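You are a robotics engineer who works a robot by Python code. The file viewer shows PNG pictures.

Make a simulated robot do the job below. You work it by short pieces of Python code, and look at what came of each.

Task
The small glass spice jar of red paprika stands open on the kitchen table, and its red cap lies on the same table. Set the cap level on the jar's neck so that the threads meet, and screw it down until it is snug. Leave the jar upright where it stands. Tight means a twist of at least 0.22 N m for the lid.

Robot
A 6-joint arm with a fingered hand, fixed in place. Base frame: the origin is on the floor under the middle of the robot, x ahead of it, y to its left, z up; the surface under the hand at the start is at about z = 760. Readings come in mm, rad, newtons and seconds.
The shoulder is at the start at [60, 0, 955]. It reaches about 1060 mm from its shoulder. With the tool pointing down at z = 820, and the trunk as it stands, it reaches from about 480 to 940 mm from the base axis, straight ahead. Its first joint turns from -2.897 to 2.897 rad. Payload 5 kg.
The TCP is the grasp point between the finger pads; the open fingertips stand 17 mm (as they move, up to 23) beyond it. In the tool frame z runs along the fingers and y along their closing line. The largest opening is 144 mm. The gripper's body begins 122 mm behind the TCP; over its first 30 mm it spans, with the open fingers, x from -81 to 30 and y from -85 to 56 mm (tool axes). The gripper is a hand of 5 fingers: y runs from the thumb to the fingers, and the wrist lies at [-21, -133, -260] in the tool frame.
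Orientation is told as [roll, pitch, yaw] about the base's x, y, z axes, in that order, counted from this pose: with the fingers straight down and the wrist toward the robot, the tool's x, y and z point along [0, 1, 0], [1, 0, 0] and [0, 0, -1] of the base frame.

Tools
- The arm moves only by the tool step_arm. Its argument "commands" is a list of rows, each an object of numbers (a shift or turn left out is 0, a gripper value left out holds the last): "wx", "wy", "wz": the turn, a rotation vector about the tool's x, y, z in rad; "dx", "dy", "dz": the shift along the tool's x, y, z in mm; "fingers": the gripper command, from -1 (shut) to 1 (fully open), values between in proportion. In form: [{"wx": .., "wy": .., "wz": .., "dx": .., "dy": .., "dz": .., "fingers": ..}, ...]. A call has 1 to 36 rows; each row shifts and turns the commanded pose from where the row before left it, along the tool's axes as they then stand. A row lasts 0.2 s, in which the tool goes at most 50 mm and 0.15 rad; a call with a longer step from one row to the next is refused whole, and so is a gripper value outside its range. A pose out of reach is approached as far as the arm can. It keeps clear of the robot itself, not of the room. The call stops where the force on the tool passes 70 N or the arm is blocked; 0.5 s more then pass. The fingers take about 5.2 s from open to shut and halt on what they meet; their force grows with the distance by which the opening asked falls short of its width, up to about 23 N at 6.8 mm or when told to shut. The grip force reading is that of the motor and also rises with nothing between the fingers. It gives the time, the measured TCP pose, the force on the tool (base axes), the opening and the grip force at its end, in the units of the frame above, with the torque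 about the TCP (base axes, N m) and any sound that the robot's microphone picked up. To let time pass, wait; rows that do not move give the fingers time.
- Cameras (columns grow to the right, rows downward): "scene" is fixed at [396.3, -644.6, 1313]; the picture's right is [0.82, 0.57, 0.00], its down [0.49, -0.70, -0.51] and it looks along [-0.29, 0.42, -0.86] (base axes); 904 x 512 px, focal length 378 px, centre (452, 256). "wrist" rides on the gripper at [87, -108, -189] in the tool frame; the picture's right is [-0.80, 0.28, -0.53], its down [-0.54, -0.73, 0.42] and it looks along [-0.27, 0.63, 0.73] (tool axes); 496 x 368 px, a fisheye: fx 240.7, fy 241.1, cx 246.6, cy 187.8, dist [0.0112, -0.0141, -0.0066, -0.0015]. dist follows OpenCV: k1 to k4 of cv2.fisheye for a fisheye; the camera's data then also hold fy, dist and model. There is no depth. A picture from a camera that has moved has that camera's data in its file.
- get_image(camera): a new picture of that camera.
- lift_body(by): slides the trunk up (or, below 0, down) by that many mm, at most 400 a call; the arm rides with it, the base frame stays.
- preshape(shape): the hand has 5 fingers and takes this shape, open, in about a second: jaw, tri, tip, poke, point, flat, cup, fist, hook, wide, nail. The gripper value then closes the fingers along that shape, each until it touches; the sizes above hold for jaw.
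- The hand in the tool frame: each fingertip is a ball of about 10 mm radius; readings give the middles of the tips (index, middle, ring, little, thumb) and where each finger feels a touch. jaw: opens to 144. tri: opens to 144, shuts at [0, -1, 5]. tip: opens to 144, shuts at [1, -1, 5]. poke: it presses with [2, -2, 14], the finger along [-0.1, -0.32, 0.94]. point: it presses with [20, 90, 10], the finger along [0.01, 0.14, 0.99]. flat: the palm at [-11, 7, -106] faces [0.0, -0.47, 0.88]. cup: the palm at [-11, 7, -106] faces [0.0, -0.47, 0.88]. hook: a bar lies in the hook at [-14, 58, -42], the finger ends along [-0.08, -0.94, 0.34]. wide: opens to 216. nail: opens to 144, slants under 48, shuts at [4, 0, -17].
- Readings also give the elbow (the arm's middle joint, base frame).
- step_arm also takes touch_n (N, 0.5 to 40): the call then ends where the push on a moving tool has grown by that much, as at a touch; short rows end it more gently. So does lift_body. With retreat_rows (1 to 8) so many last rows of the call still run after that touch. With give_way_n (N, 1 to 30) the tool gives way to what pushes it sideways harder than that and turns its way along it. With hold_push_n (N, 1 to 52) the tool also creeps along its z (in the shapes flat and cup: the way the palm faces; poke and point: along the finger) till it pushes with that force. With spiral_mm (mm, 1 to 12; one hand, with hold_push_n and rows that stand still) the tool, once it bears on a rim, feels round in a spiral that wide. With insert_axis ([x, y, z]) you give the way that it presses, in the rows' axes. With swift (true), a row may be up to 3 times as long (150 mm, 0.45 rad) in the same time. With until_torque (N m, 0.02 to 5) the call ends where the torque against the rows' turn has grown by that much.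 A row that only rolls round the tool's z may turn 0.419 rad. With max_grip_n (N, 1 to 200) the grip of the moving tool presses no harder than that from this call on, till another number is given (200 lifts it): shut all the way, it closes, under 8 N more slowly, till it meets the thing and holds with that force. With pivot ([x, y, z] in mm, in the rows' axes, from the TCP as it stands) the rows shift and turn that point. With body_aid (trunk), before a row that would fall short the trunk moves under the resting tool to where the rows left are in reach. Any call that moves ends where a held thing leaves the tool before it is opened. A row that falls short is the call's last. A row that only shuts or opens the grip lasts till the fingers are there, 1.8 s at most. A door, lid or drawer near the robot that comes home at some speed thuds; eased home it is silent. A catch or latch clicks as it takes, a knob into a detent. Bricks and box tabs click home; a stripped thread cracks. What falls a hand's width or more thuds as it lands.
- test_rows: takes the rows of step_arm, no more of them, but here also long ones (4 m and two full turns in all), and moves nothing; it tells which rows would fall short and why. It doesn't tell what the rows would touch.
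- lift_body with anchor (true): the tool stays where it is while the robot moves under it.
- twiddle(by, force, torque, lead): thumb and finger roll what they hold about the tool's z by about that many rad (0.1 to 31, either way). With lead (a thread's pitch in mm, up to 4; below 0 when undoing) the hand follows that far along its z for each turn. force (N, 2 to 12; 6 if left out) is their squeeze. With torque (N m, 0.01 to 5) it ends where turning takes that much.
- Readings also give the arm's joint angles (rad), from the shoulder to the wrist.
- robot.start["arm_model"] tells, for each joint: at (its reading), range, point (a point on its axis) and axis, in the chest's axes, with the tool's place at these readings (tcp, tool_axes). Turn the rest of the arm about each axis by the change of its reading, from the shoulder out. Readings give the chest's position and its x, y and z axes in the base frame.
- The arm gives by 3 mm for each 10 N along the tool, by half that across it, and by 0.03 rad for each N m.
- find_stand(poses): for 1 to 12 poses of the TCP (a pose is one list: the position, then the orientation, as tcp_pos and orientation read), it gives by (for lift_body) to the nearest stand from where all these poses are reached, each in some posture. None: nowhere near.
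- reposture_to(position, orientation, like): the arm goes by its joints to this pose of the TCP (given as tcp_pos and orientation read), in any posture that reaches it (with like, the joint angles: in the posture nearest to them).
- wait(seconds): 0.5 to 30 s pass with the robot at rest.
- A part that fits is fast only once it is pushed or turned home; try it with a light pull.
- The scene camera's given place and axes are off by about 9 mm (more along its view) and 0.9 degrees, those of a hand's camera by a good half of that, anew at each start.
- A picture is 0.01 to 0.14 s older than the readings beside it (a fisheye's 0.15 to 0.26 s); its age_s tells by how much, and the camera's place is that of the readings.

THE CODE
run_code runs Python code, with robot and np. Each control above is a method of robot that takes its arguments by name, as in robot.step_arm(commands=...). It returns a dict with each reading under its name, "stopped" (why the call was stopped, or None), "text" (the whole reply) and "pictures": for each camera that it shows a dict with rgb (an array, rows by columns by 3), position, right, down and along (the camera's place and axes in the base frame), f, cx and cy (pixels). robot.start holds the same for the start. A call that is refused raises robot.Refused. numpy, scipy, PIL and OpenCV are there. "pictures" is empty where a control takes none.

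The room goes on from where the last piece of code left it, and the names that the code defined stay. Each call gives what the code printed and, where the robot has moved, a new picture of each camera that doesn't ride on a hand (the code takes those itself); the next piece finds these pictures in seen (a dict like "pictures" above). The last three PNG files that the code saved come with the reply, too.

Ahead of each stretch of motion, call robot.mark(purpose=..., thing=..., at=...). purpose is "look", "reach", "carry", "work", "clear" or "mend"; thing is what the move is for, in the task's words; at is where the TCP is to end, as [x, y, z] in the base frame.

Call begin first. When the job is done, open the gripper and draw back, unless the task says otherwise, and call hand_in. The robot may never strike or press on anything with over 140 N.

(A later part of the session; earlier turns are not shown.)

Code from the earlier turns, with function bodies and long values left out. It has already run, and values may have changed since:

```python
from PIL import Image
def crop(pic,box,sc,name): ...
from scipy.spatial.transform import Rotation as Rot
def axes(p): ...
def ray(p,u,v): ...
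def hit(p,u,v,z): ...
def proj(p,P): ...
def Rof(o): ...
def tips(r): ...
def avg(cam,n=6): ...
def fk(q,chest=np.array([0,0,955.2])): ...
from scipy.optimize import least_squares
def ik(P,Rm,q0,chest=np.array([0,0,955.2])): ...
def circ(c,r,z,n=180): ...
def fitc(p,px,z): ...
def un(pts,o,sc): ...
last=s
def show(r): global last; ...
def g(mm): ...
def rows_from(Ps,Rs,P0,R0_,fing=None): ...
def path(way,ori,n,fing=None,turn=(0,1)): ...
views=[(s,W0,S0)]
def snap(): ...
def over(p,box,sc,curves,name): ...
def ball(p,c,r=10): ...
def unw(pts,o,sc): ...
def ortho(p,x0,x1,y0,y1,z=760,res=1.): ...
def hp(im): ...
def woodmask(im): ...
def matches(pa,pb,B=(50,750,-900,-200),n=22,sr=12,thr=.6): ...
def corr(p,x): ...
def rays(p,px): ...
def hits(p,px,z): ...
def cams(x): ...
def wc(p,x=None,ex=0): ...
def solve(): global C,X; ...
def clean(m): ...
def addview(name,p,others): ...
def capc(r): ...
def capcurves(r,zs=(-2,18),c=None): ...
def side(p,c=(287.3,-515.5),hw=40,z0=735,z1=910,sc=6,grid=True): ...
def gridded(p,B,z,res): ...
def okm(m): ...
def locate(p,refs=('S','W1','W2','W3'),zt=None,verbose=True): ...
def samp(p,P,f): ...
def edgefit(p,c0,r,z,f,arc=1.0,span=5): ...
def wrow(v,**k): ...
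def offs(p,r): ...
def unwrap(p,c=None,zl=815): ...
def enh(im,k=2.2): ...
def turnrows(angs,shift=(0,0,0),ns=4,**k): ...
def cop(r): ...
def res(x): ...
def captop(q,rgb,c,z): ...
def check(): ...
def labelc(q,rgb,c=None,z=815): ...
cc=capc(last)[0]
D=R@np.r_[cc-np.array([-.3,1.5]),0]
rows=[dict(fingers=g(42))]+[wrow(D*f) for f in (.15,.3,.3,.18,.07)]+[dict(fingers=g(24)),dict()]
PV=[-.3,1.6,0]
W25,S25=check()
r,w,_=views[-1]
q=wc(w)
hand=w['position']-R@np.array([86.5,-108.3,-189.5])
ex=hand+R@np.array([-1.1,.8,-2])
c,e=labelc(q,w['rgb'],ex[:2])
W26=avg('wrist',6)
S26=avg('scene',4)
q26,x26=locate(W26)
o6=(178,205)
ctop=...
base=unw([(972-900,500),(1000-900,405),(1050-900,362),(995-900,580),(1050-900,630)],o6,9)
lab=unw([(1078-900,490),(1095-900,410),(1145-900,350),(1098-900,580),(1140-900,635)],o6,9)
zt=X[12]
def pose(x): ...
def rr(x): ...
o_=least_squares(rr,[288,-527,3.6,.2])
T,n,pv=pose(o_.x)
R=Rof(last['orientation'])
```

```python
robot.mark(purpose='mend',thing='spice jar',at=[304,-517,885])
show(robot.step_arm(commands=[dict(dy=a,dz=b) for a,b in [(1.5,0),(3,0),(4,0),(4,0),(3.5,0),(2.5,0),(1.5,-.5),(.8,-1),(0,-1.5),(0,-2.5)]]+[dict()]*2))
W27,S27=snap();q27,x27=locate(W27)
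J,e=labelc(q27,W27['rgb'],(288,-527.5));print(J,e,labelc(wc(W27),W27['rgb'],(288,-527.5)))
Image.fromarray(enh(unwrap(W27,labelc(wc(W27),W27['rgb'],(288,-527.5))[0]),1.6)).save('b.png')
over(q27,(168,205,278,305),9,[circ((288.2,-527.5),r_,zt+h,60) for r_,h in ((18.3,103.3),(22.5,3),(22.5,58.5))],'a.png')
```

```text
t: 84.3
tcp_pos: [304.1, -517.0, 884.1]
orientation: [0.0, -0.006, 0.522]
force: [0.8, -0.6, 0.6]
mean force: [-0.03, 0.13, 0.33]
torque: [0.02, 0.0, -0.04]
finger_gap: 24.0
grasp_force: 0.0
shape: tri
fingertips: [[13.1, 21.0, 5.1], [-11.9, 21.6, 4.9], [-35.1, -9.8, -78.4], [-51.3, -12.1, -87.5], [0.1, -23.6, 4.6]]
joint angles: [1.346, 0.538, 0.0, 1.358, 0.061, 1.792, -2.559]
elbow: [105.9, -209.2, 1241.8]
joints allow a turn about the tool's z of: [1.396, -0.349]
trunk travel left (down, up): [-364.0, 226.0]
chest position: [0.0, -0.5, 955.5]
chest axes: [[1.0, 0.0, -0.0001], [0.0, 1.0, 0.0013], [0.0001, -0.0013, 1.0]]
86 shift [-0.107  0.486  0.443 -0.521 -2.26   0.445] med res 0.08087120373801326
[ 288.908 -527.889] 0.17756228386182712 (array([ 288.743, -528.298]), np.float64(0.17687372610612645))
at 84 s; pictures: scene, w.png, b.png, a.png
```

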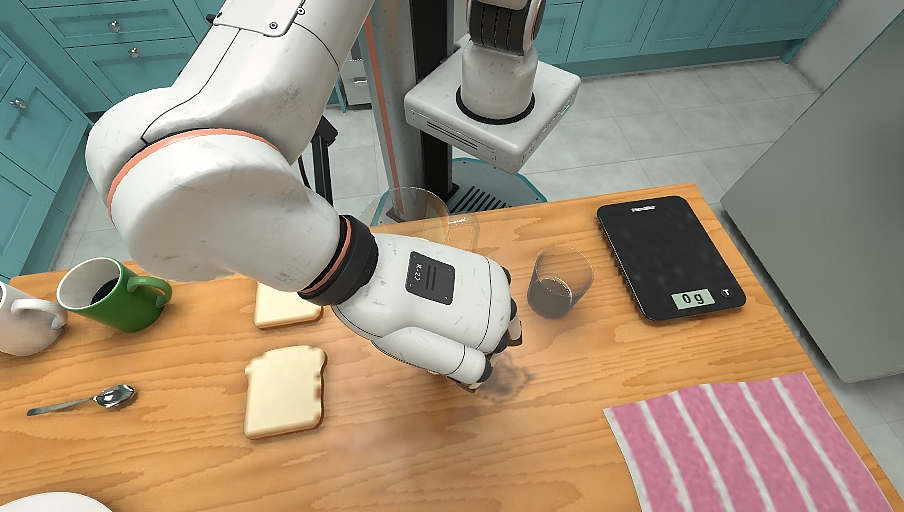

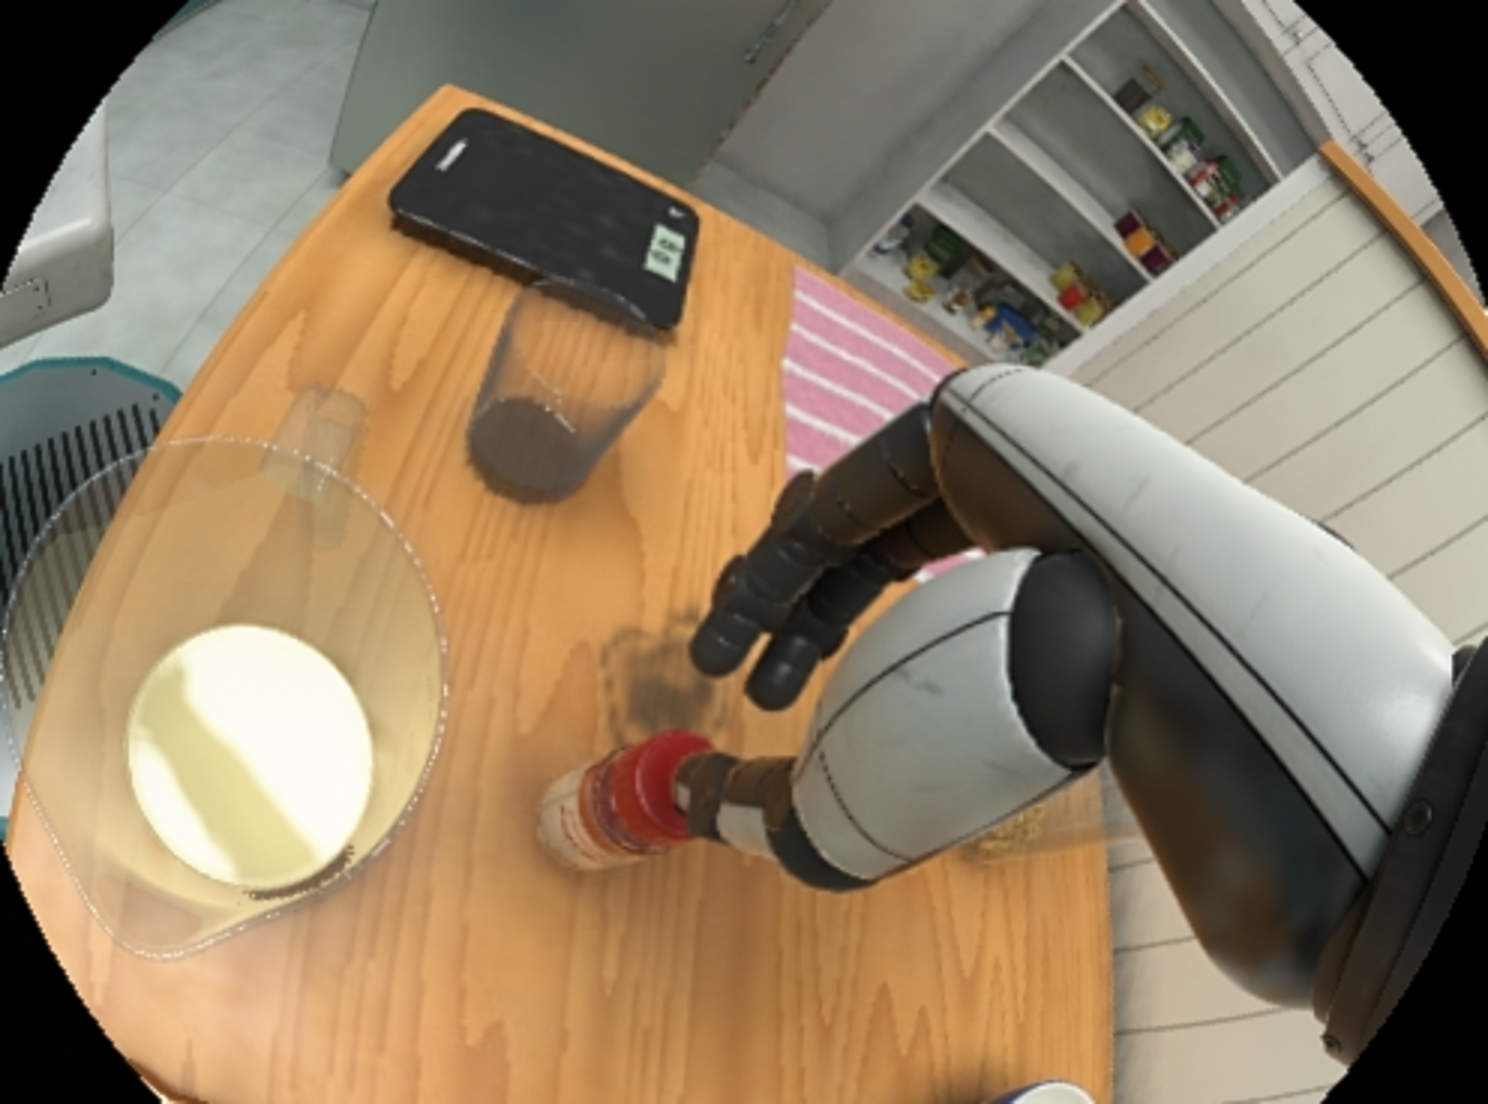

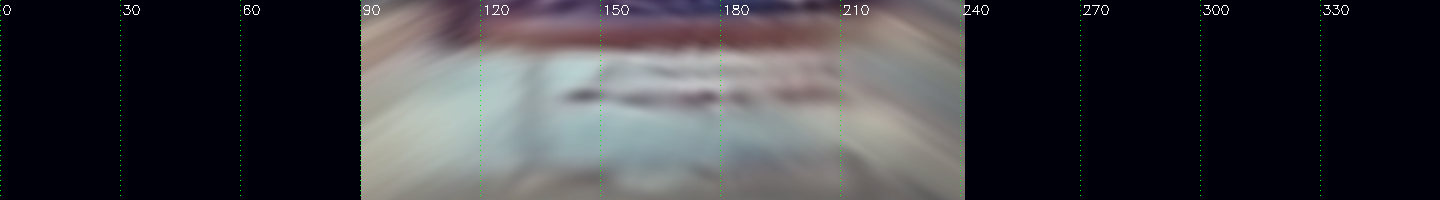

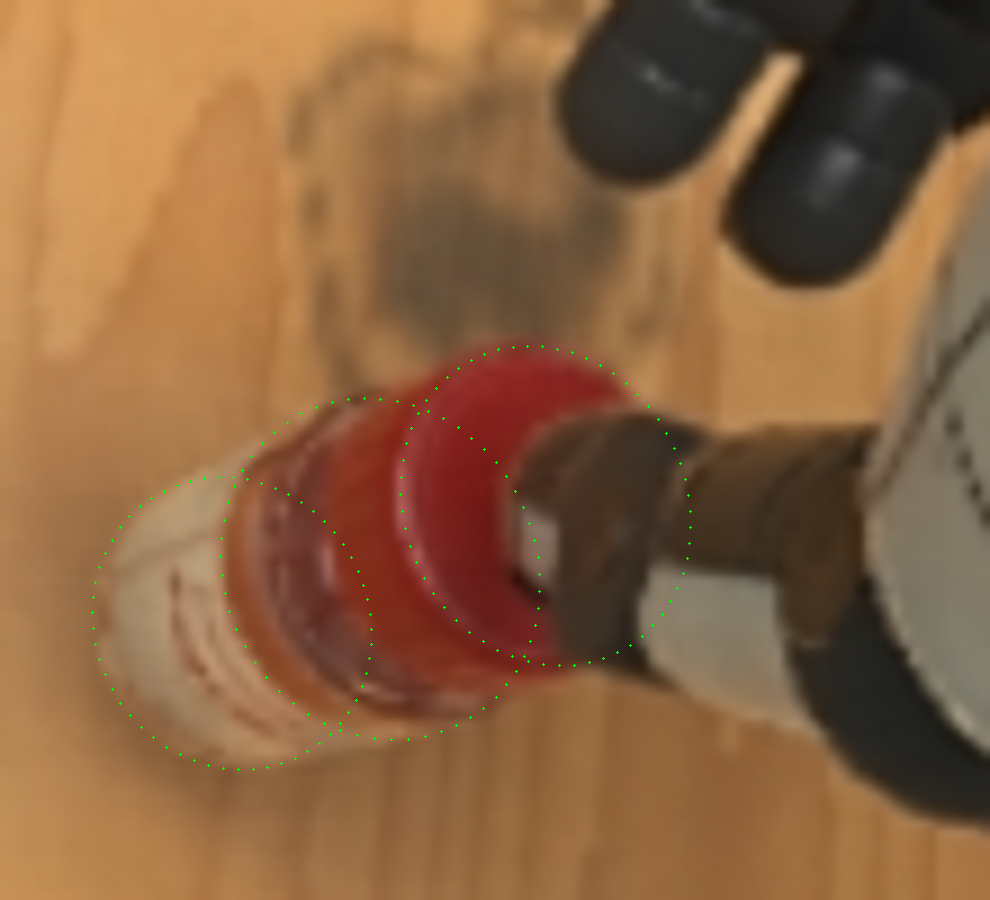

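```python
robot.mark(purpose='reach',thing='red cap',at=[289.2,-527.4,875])
D=np.array([289.2,-527.4,884.6])-last['tcp_pos']
show(robot.step_arm(commands=[wrow(D*f,fingers=g(18.5)) for f in (.2,.35,.3,.15)]+[dict()]*2))
W28,S28=snap();q28,x28=locate(W28)
r,w,_=views[-1];q=wc(w);R=Rof(r['orientation']);hand=w['position']-R@np.array([86.5,-108.3,-189.5])
c,e=labelc(q,w['rgb'],(288,-527.5));ct,e2=captop(q,w['rgb'],c,861.5);print(hand,c,ct,labelc(q28,w['rgb'],(288,-527.5)),'cap in tool',R.T@(np.r_[ct,861.5]-hand),R.T@(np.array([288.2,-527.5,861.5])-x28[:3]-hand))
rr_=dict(last,tcp_pos=hand)
over(q,(175,185,285,300),8,[ball(q,c,9) for c in tips(rr_)[[0,1,4]]]+capcurves(rr_,zs=(hand[2]-861.5,),c=[0,-1]),'b.png')
```

```text
t: 85.7
tcp_pos: [289.4, -526.7, 884.1]
orientation: [0.0, -0.006, 0.522]
force: [-0.6, -0.8, 0.3]
mean force: [-0.33, -0.26, 0.28]
torque: [-0.02, 0.03, 0.02]
finger_gap: 16.5
grasp_force: 0.1
shape: tri
fingertips: [[11.7, 18.9, 5.5], [-12.2, 19.0, 4.5], [-35.1, -9.8, -78.4], [-51.7, -11.7, -88.0], [-0.2, -19.9, 4.2]]
joint angles: [1.372, 0.559, 0.0, 1.323, 0.038, 1.826, -2.587]
elbow: [103.3, -218.7, 1232.9]
joints allow a turn about the tool's z of: [1.396, -0.349]
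trunk travel left (down, up): [-364.0, 226.0]
chest position: [0.0, -0.5, 955.5]
chest axes: [[1.0, 0.0, -0.0001], [0.0, 1.0, 0.0013], [0.0001, -0.0013, 1.0]]
71 shift [ 0.156  0.397  0.625  1.816 -0.665  1.074] med res 0.06700161161256801
[ 288.791 -526.814  885.253] [ 288.552 -528.324] [ 286.003 -527.901] (array([ 289.004, -527.886]), np.float64(0.2056068556085106)) cap in tool [ 0.448 -3.101 23.735] [-0.566 -1.334 24.371]
at 86 s; pictures: scene, w.png, b.png
```

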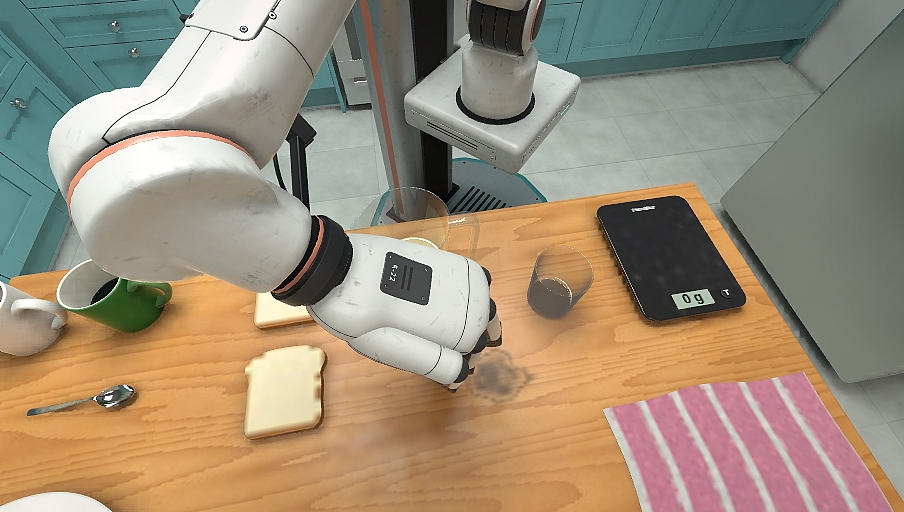

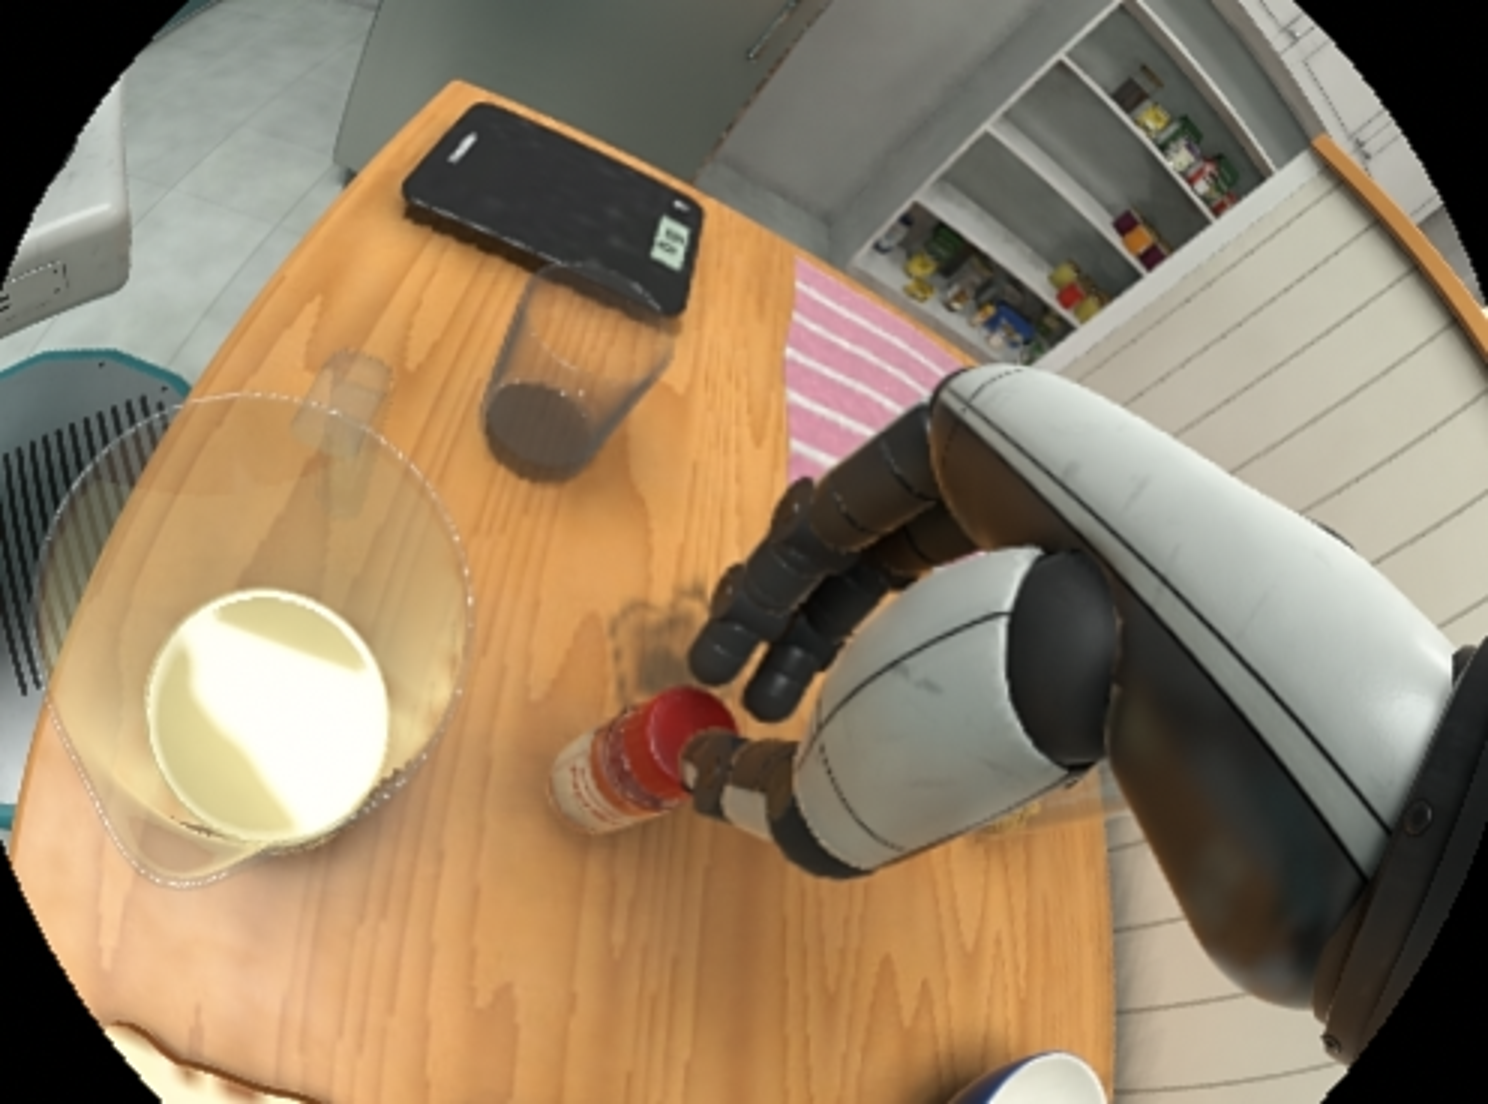

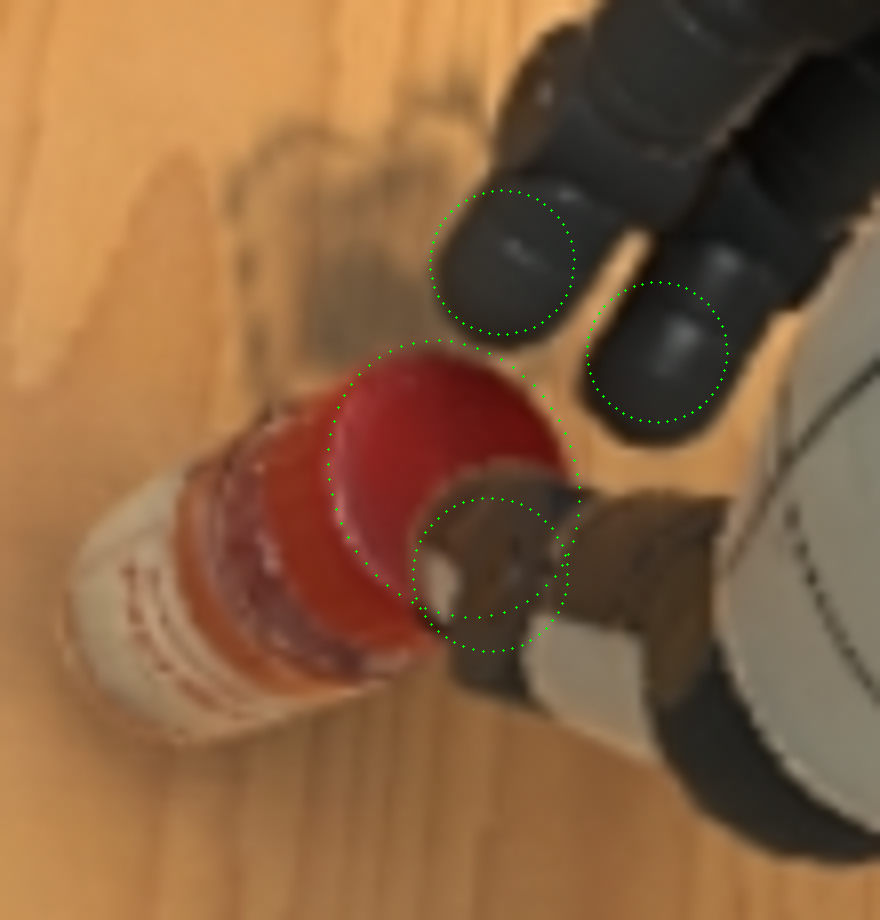

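```python
robot.mark(purpose='work',thing='red cap',at=[288,-527.5,874])
show(robot.step_arm(commands=[dict(dy=-1.6,dz=1.5),dict(dz=3),dict(dz=3)]+[dict(dz=1.5)]*6,touch_n=4))
if last['stopped']: show(robot.step_arm(commands=[dict()]*4,hold_push_n=20))
print(capc(last));PV=[-.2,-.2,0]
W29,S29=check()
```

```text
t: 87.4
tcp_pos: [287.8, -527.4, 879.7]
orientation: [-0.001, -0.006, 0.524]
force: [-0.1, 0.1, 2.2]
torque: [-0.02, -0.03, 0.0]
finger_gap: 17.1
grasp_force: 0.0
shape: tri
fingertips: [[11.7, 18.9, 5.5], [-11.5, 18.8, 6.5], [-35.1, -9.8, -78.4], [-51.7, -11.7, -88.0], [0.0, -20.6, 5.7]]
touch: [-, [-12.1, 14.1, 17.4], -, -, -]
joint angles: [1.375, 0.564, 0.0, 1.33, 0.045, 1.817, -2.592]
elbow: [102.9, -219.1, 1233.8]
joints allow a turn about the tool's z of: [1.396, -0.349]
trunk travel left (down, up): [-364.0, 226.0]
chest position: [-0.1, -0.4, 955.4]
chest axes: [[1.0, 0.0, 0.0], [0.0, 1.0, 0.0013], [0.0, -0.0013, 1.0]]
stopped in row 6: the force on the tool changed by as much as was asked; the commanded pose now lies on the row's line, as far along as the tool got
t: 88.7
tcp_pos: [289.1, -526.7, 878.3]
orientation: [-0.008, -0.016, 0.521]
force: [1.3, 1.4, 20.1]
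mean force: [0.63, 0.44, 14.77]
torque: [-0.01, -0.29, 0.04]
finger_gap: 20.3
grasp_force: 3.7
shape: tri
fingertips: [[11.7, 18.9, 5.5], [-13.0, 18.2, 3.4], [-35.1, -9.8, -78.4], [-51.7, -11.7, -88.0], [0.0, -21.1, 4.2]]
touch: [[10.8, 16.6, 15.0], [-10.4, 13.3, 14.4], -, -, [-0.4, -20.2, 13.7]]
joint angles: [1.377, 0.564, 0.0, 1.337, 0.059, 1.805, -2.597]
elbow: [102.9, -219.1, 1233.8]
joints allow a turn about the tool's z of: [1.396, -0.349]
trunk travel left (down, up): [-364.0, 226.0]
chest position: [-0.6, 0.2, 954.7]
chest axes: [[1.0, 0.0001, 0.0004], [-0.0001, 1.0, 0.0004], [-0.0004, -0.0004, 1.0]]
(array([-0.143,  0.653]), np.float64(21.75336107209175))
70 shift [-0.639 -1.131 -0.289 -0.23   1.333 -0.198] med res 0.07828760419830871
label (array([ 290.047, -526.738]), np.float64(0.1847320702832873)) (array([ 289.218, -527.869]), np.float64(0.1834430395192255)) cop (array([14.632, -3.949]), array([ 289.026, -526.973,  878.298]))
at 89 s; pictures: scene, w.png, a.png, b.png
```

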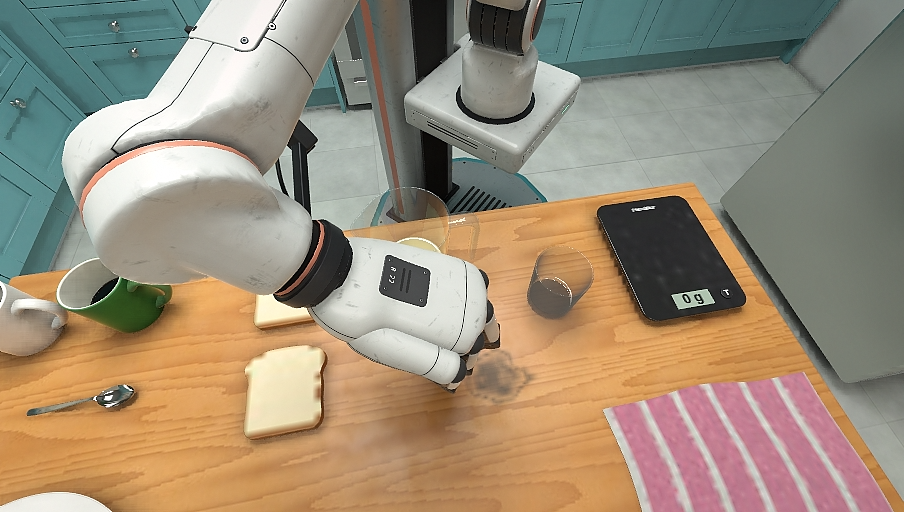

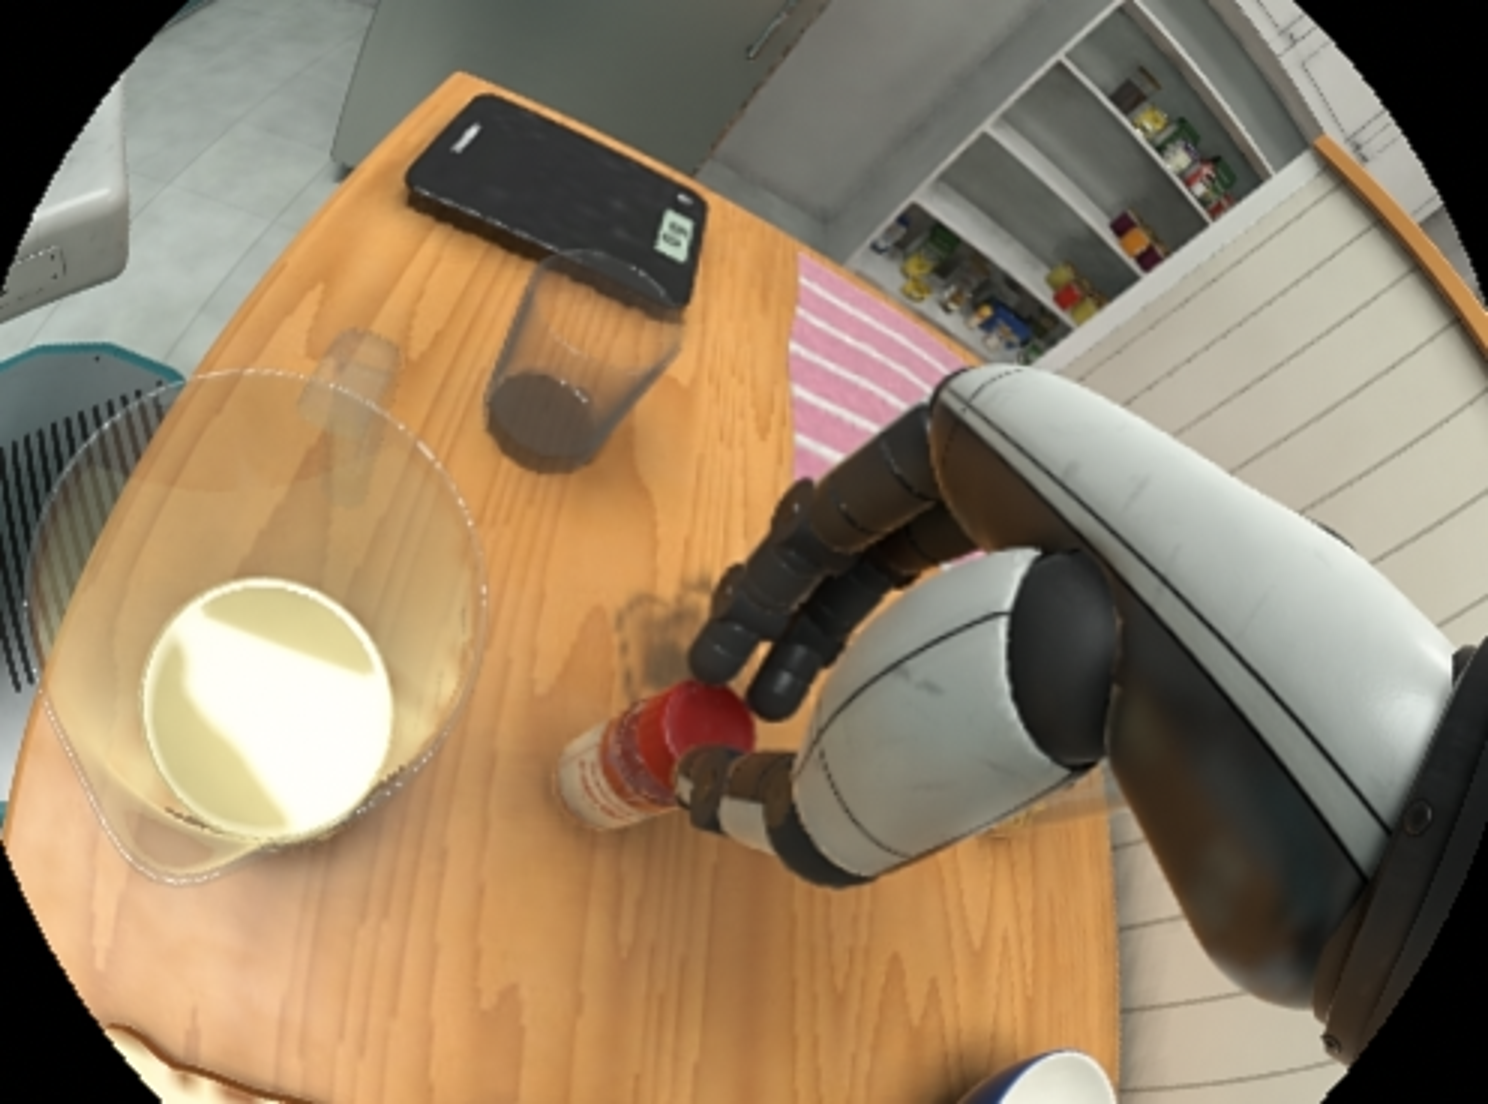

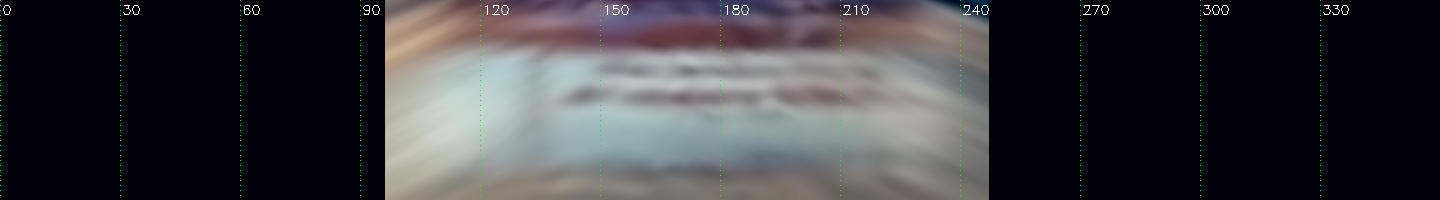

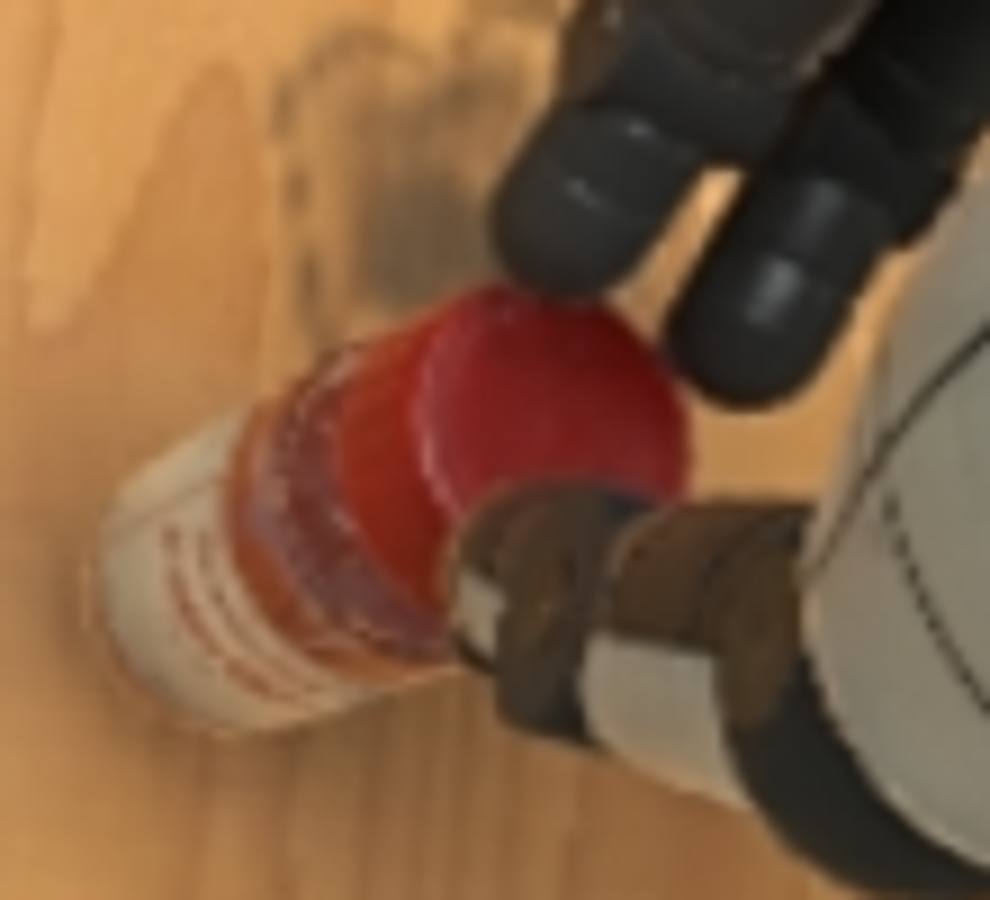

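```python
PV=[-.2,0,15]
show(robot.step_arm(commands=[dict(wx=-.01),dict(wx=-.01),dict(),dict(),dict()],hold_push_n=50,pivot=PV))
print(capc(last))
W30,S30=check()
```

```text
t: 90.2
tcp_pos: [288.4, -526.5, 876.1]
orientation: [-0.01, -0.017, 0.513]
force: [-4.6, 0.3, 49.5]
mean force: [-2.51, 0.84, 47.4]
torque: [0.03, 0.24, -0.09]
finger_gap: 19.4
grasp_force: 6.9
shape: tri
fingertips: [[11.7, 18.9, 5.5], [-13.2, 14.1, 2.9], [-35.8, -8.5, -94.2], [-51.9, -8.1, -99.2], [-0.1, -17.6, 3.6]]
touch: [[11.4, 17.1, 13.2], [-15.0, 10.2, 14.2], -, -, [0.3, -18.7, 13.1]]
joint angles: [1.381, 0.565, 0.0, 1.342, 0.072, 1.794, -2.594]
elbow: [104.6, -221.0, 1234.0]
joints allow a turn about the tool's z of: [1.396, -0.349]
trunk travel left (down, up): [-364.0, 226.0]
chest position: [-2.2, -0.1, 955.1]
chest axes: [[1.0, -0.0002, 0.0014], [0.0002, 1.0, -0.0008], [-0.0014, 0.0008, 1.0]]
(array([2.073, 1.855]), np.float64(19.575838475952825))
71 shift [ 0.274 -1.331  0.611 -0.091 -4.311  0.752] med res 0.06473025644552877
label (array([ 288.286, -526.736]), np.float64(0.1908438073696983)) (array([ 289.066, -528.092]), np.float64(0.16895367826875188)) cop (array([ 0.728, -1.257]), array([ 288.794, -526.68 ,  861.105]))
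at 90 s; pictures: scene, w.png, a.png, b.png
```

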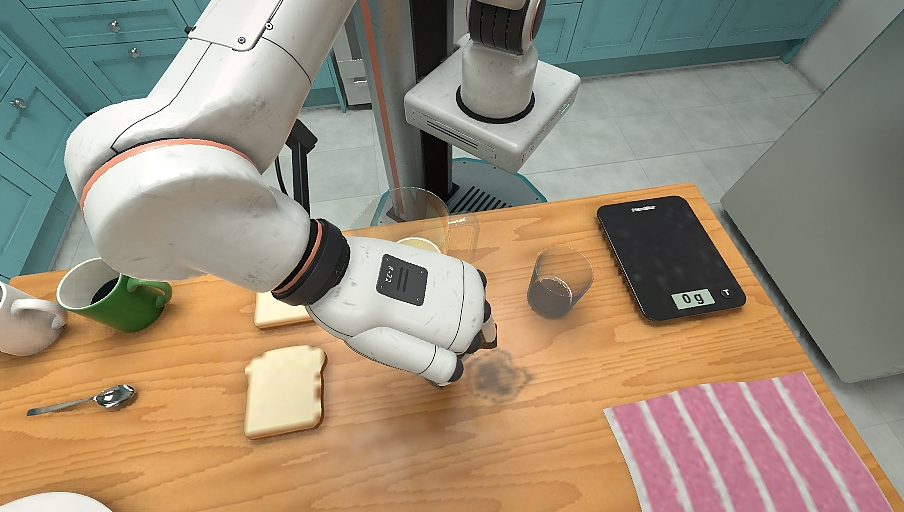

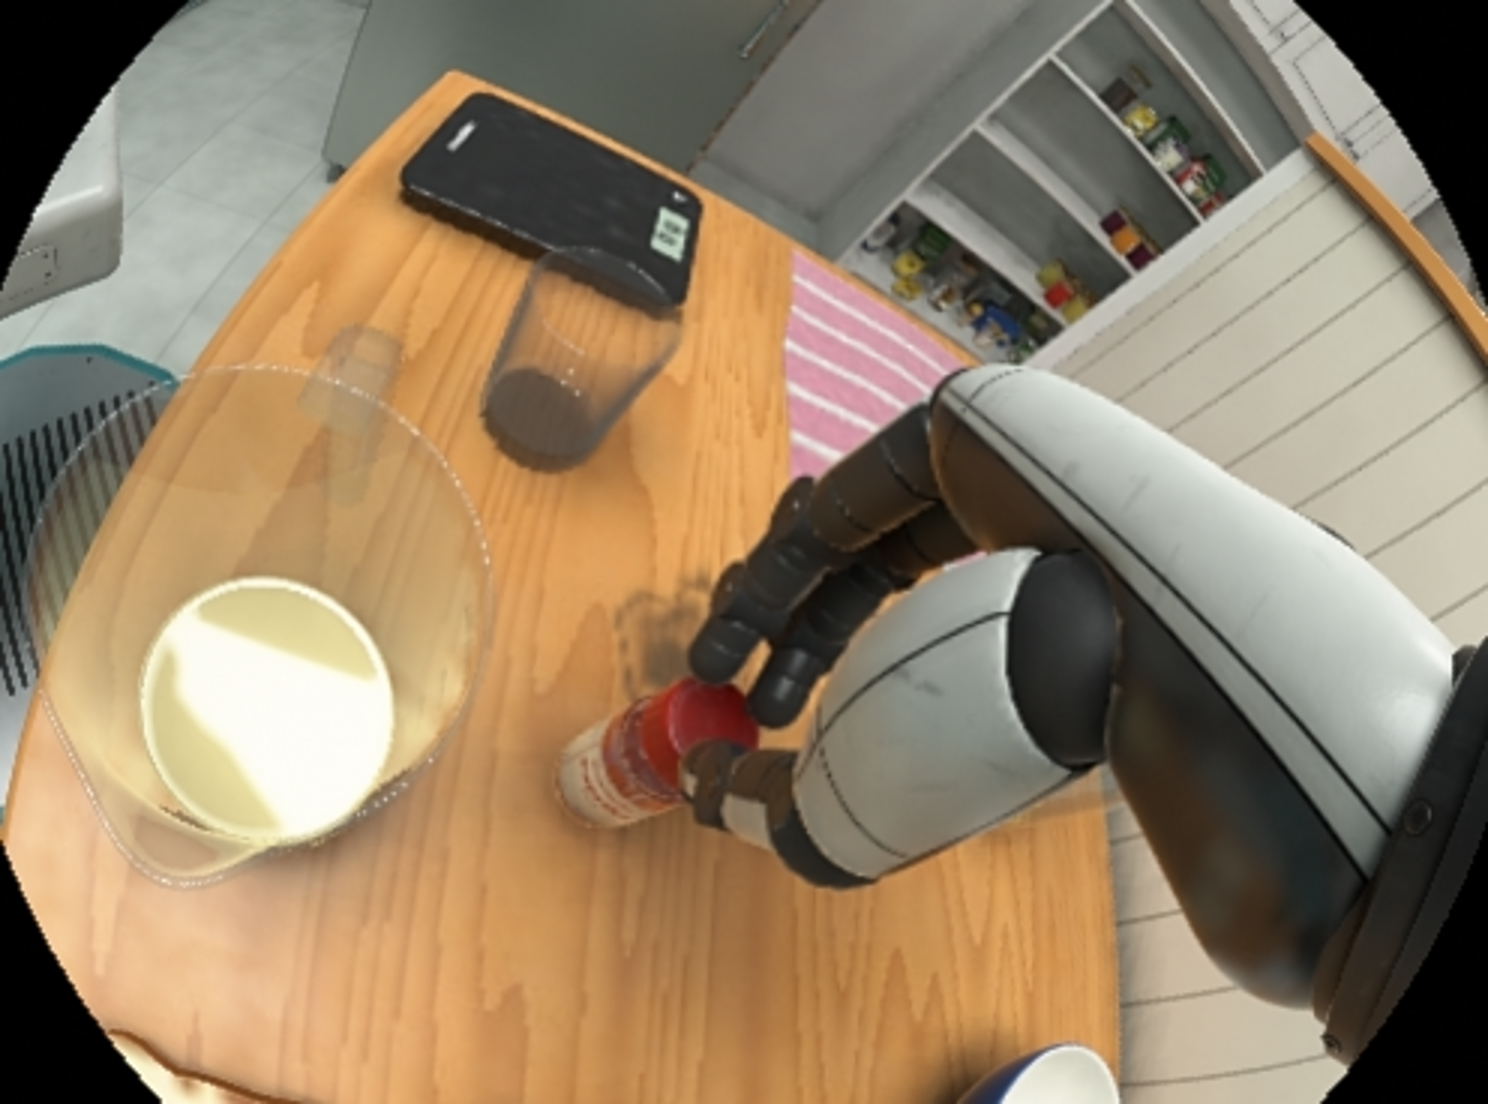

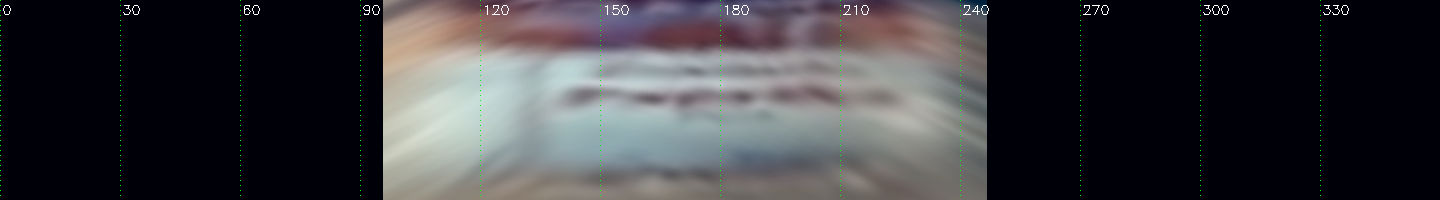

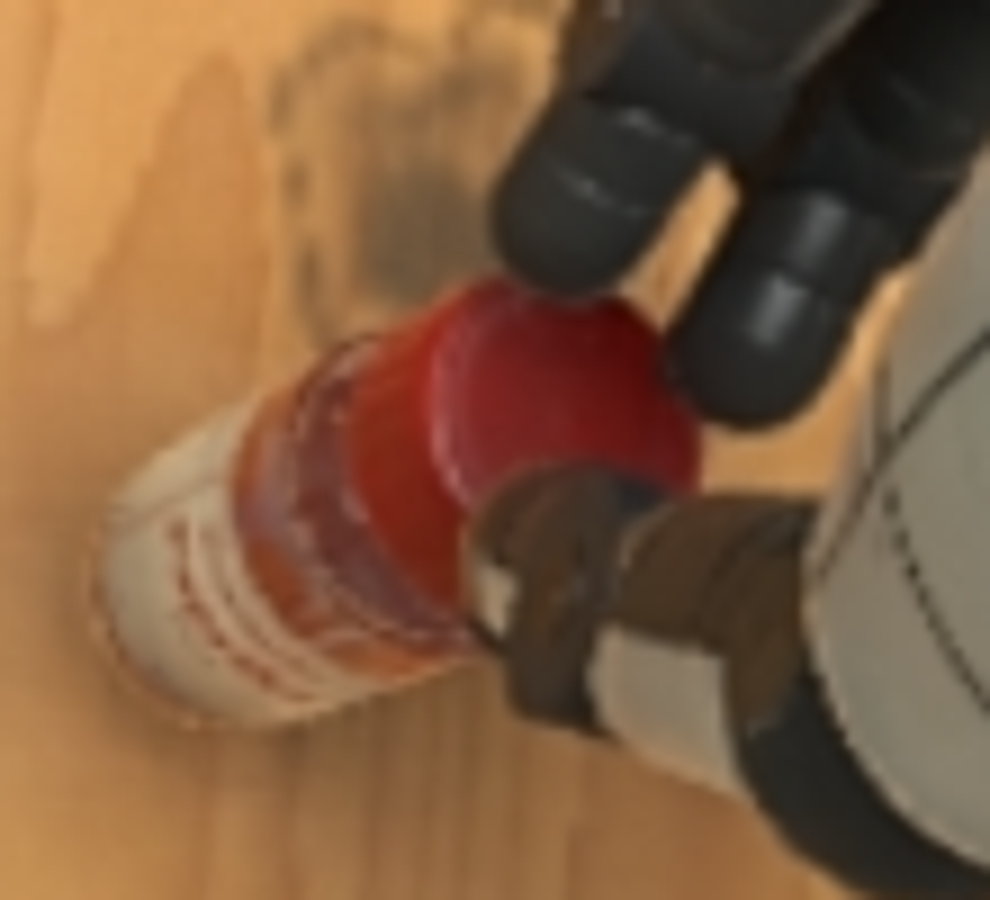

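```python
PV=[-1.2,.5,15]
robot.mark(purpose='work',thing='red cap',at=[288,-525,875])
def vrows(angs,dxs,dzs=None,tilt=-.02):
    ax=Rot.from_rotvec([tilt,0,0]).as_matrix().T@[0,0,1]
    return [dict(wx=float(a*ax[0]),wy=float(a*ax[1]),wz=float(a*ax[2]),dx=d,dz=(dzs[i] if dzs else 0)) for i,(a,d) in enumerate(zip(angs,dxs))]
show(robot.step_arm(commands=vrows([.05]+[.09]*6,[.2,.5,.5,.5,.4,.2,0]),hold_push_n=52,until_torque=0.5,pivot=PV))
print(capc(last))
W31,S31=check()
```

```text
t: 92.9
tcp_pos: [289.9, -524.4, 875.4]
orientation: [-0.008, -0.043, -0.065]
force: [1.2, 4.1, 52.0]
torque: [-0.09, -0.01, 0.25]
finger_gap: 19.6
grasp_force: 5.7
shape: tri
fingertips: [[13.1, 15.5, 5.0], [-12.6, 15.0, 2.5], [-35.0, -6.4, -93.6], [-51.9, -8.1, -99.2], [-6.5, -15.7, 2.3]]
touch: [[11.2, 15.0, 14.0], [-15.1, 11.4, 13.4], -, -, [-5.9, -17.4, 13.1]]
joint angles: [1.412, 0.347, 0.0, 1.679, 0.421, 1.272, -2.073]
elbow: [84.4, -157.2, 1275.8]
joints allow a turn about the tool's z of: [0.873, -0.873]
trunk travel left (down, up): [-364.0, 226.0]
chest position: [-2.0, 0.4, 955.1]
chest axes: [[1.0, 0.0001, 0.0012], [-0.0001, 1.0, -0.0013], [-0.0012, 0.0013, 1.0]]
(array([0.515, 1.65 ]), np.float64(18.714173753904877))
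132 shift [-0.11  -0.347 -0.536  0.745  2.302  6.049] med res 0.07232765170603273
label (array([ 291.337, -529.093]), np.float64(0.18279762413927134)) (array([ 291.003, -529.2  ]), np.float64(0.17645341409200652)) cop (array([-3.543, -9.493]), array([ 290.956, -525.791,  860.445]))
at 93 s; pictures: scene, w.png, a.png, b.png
```

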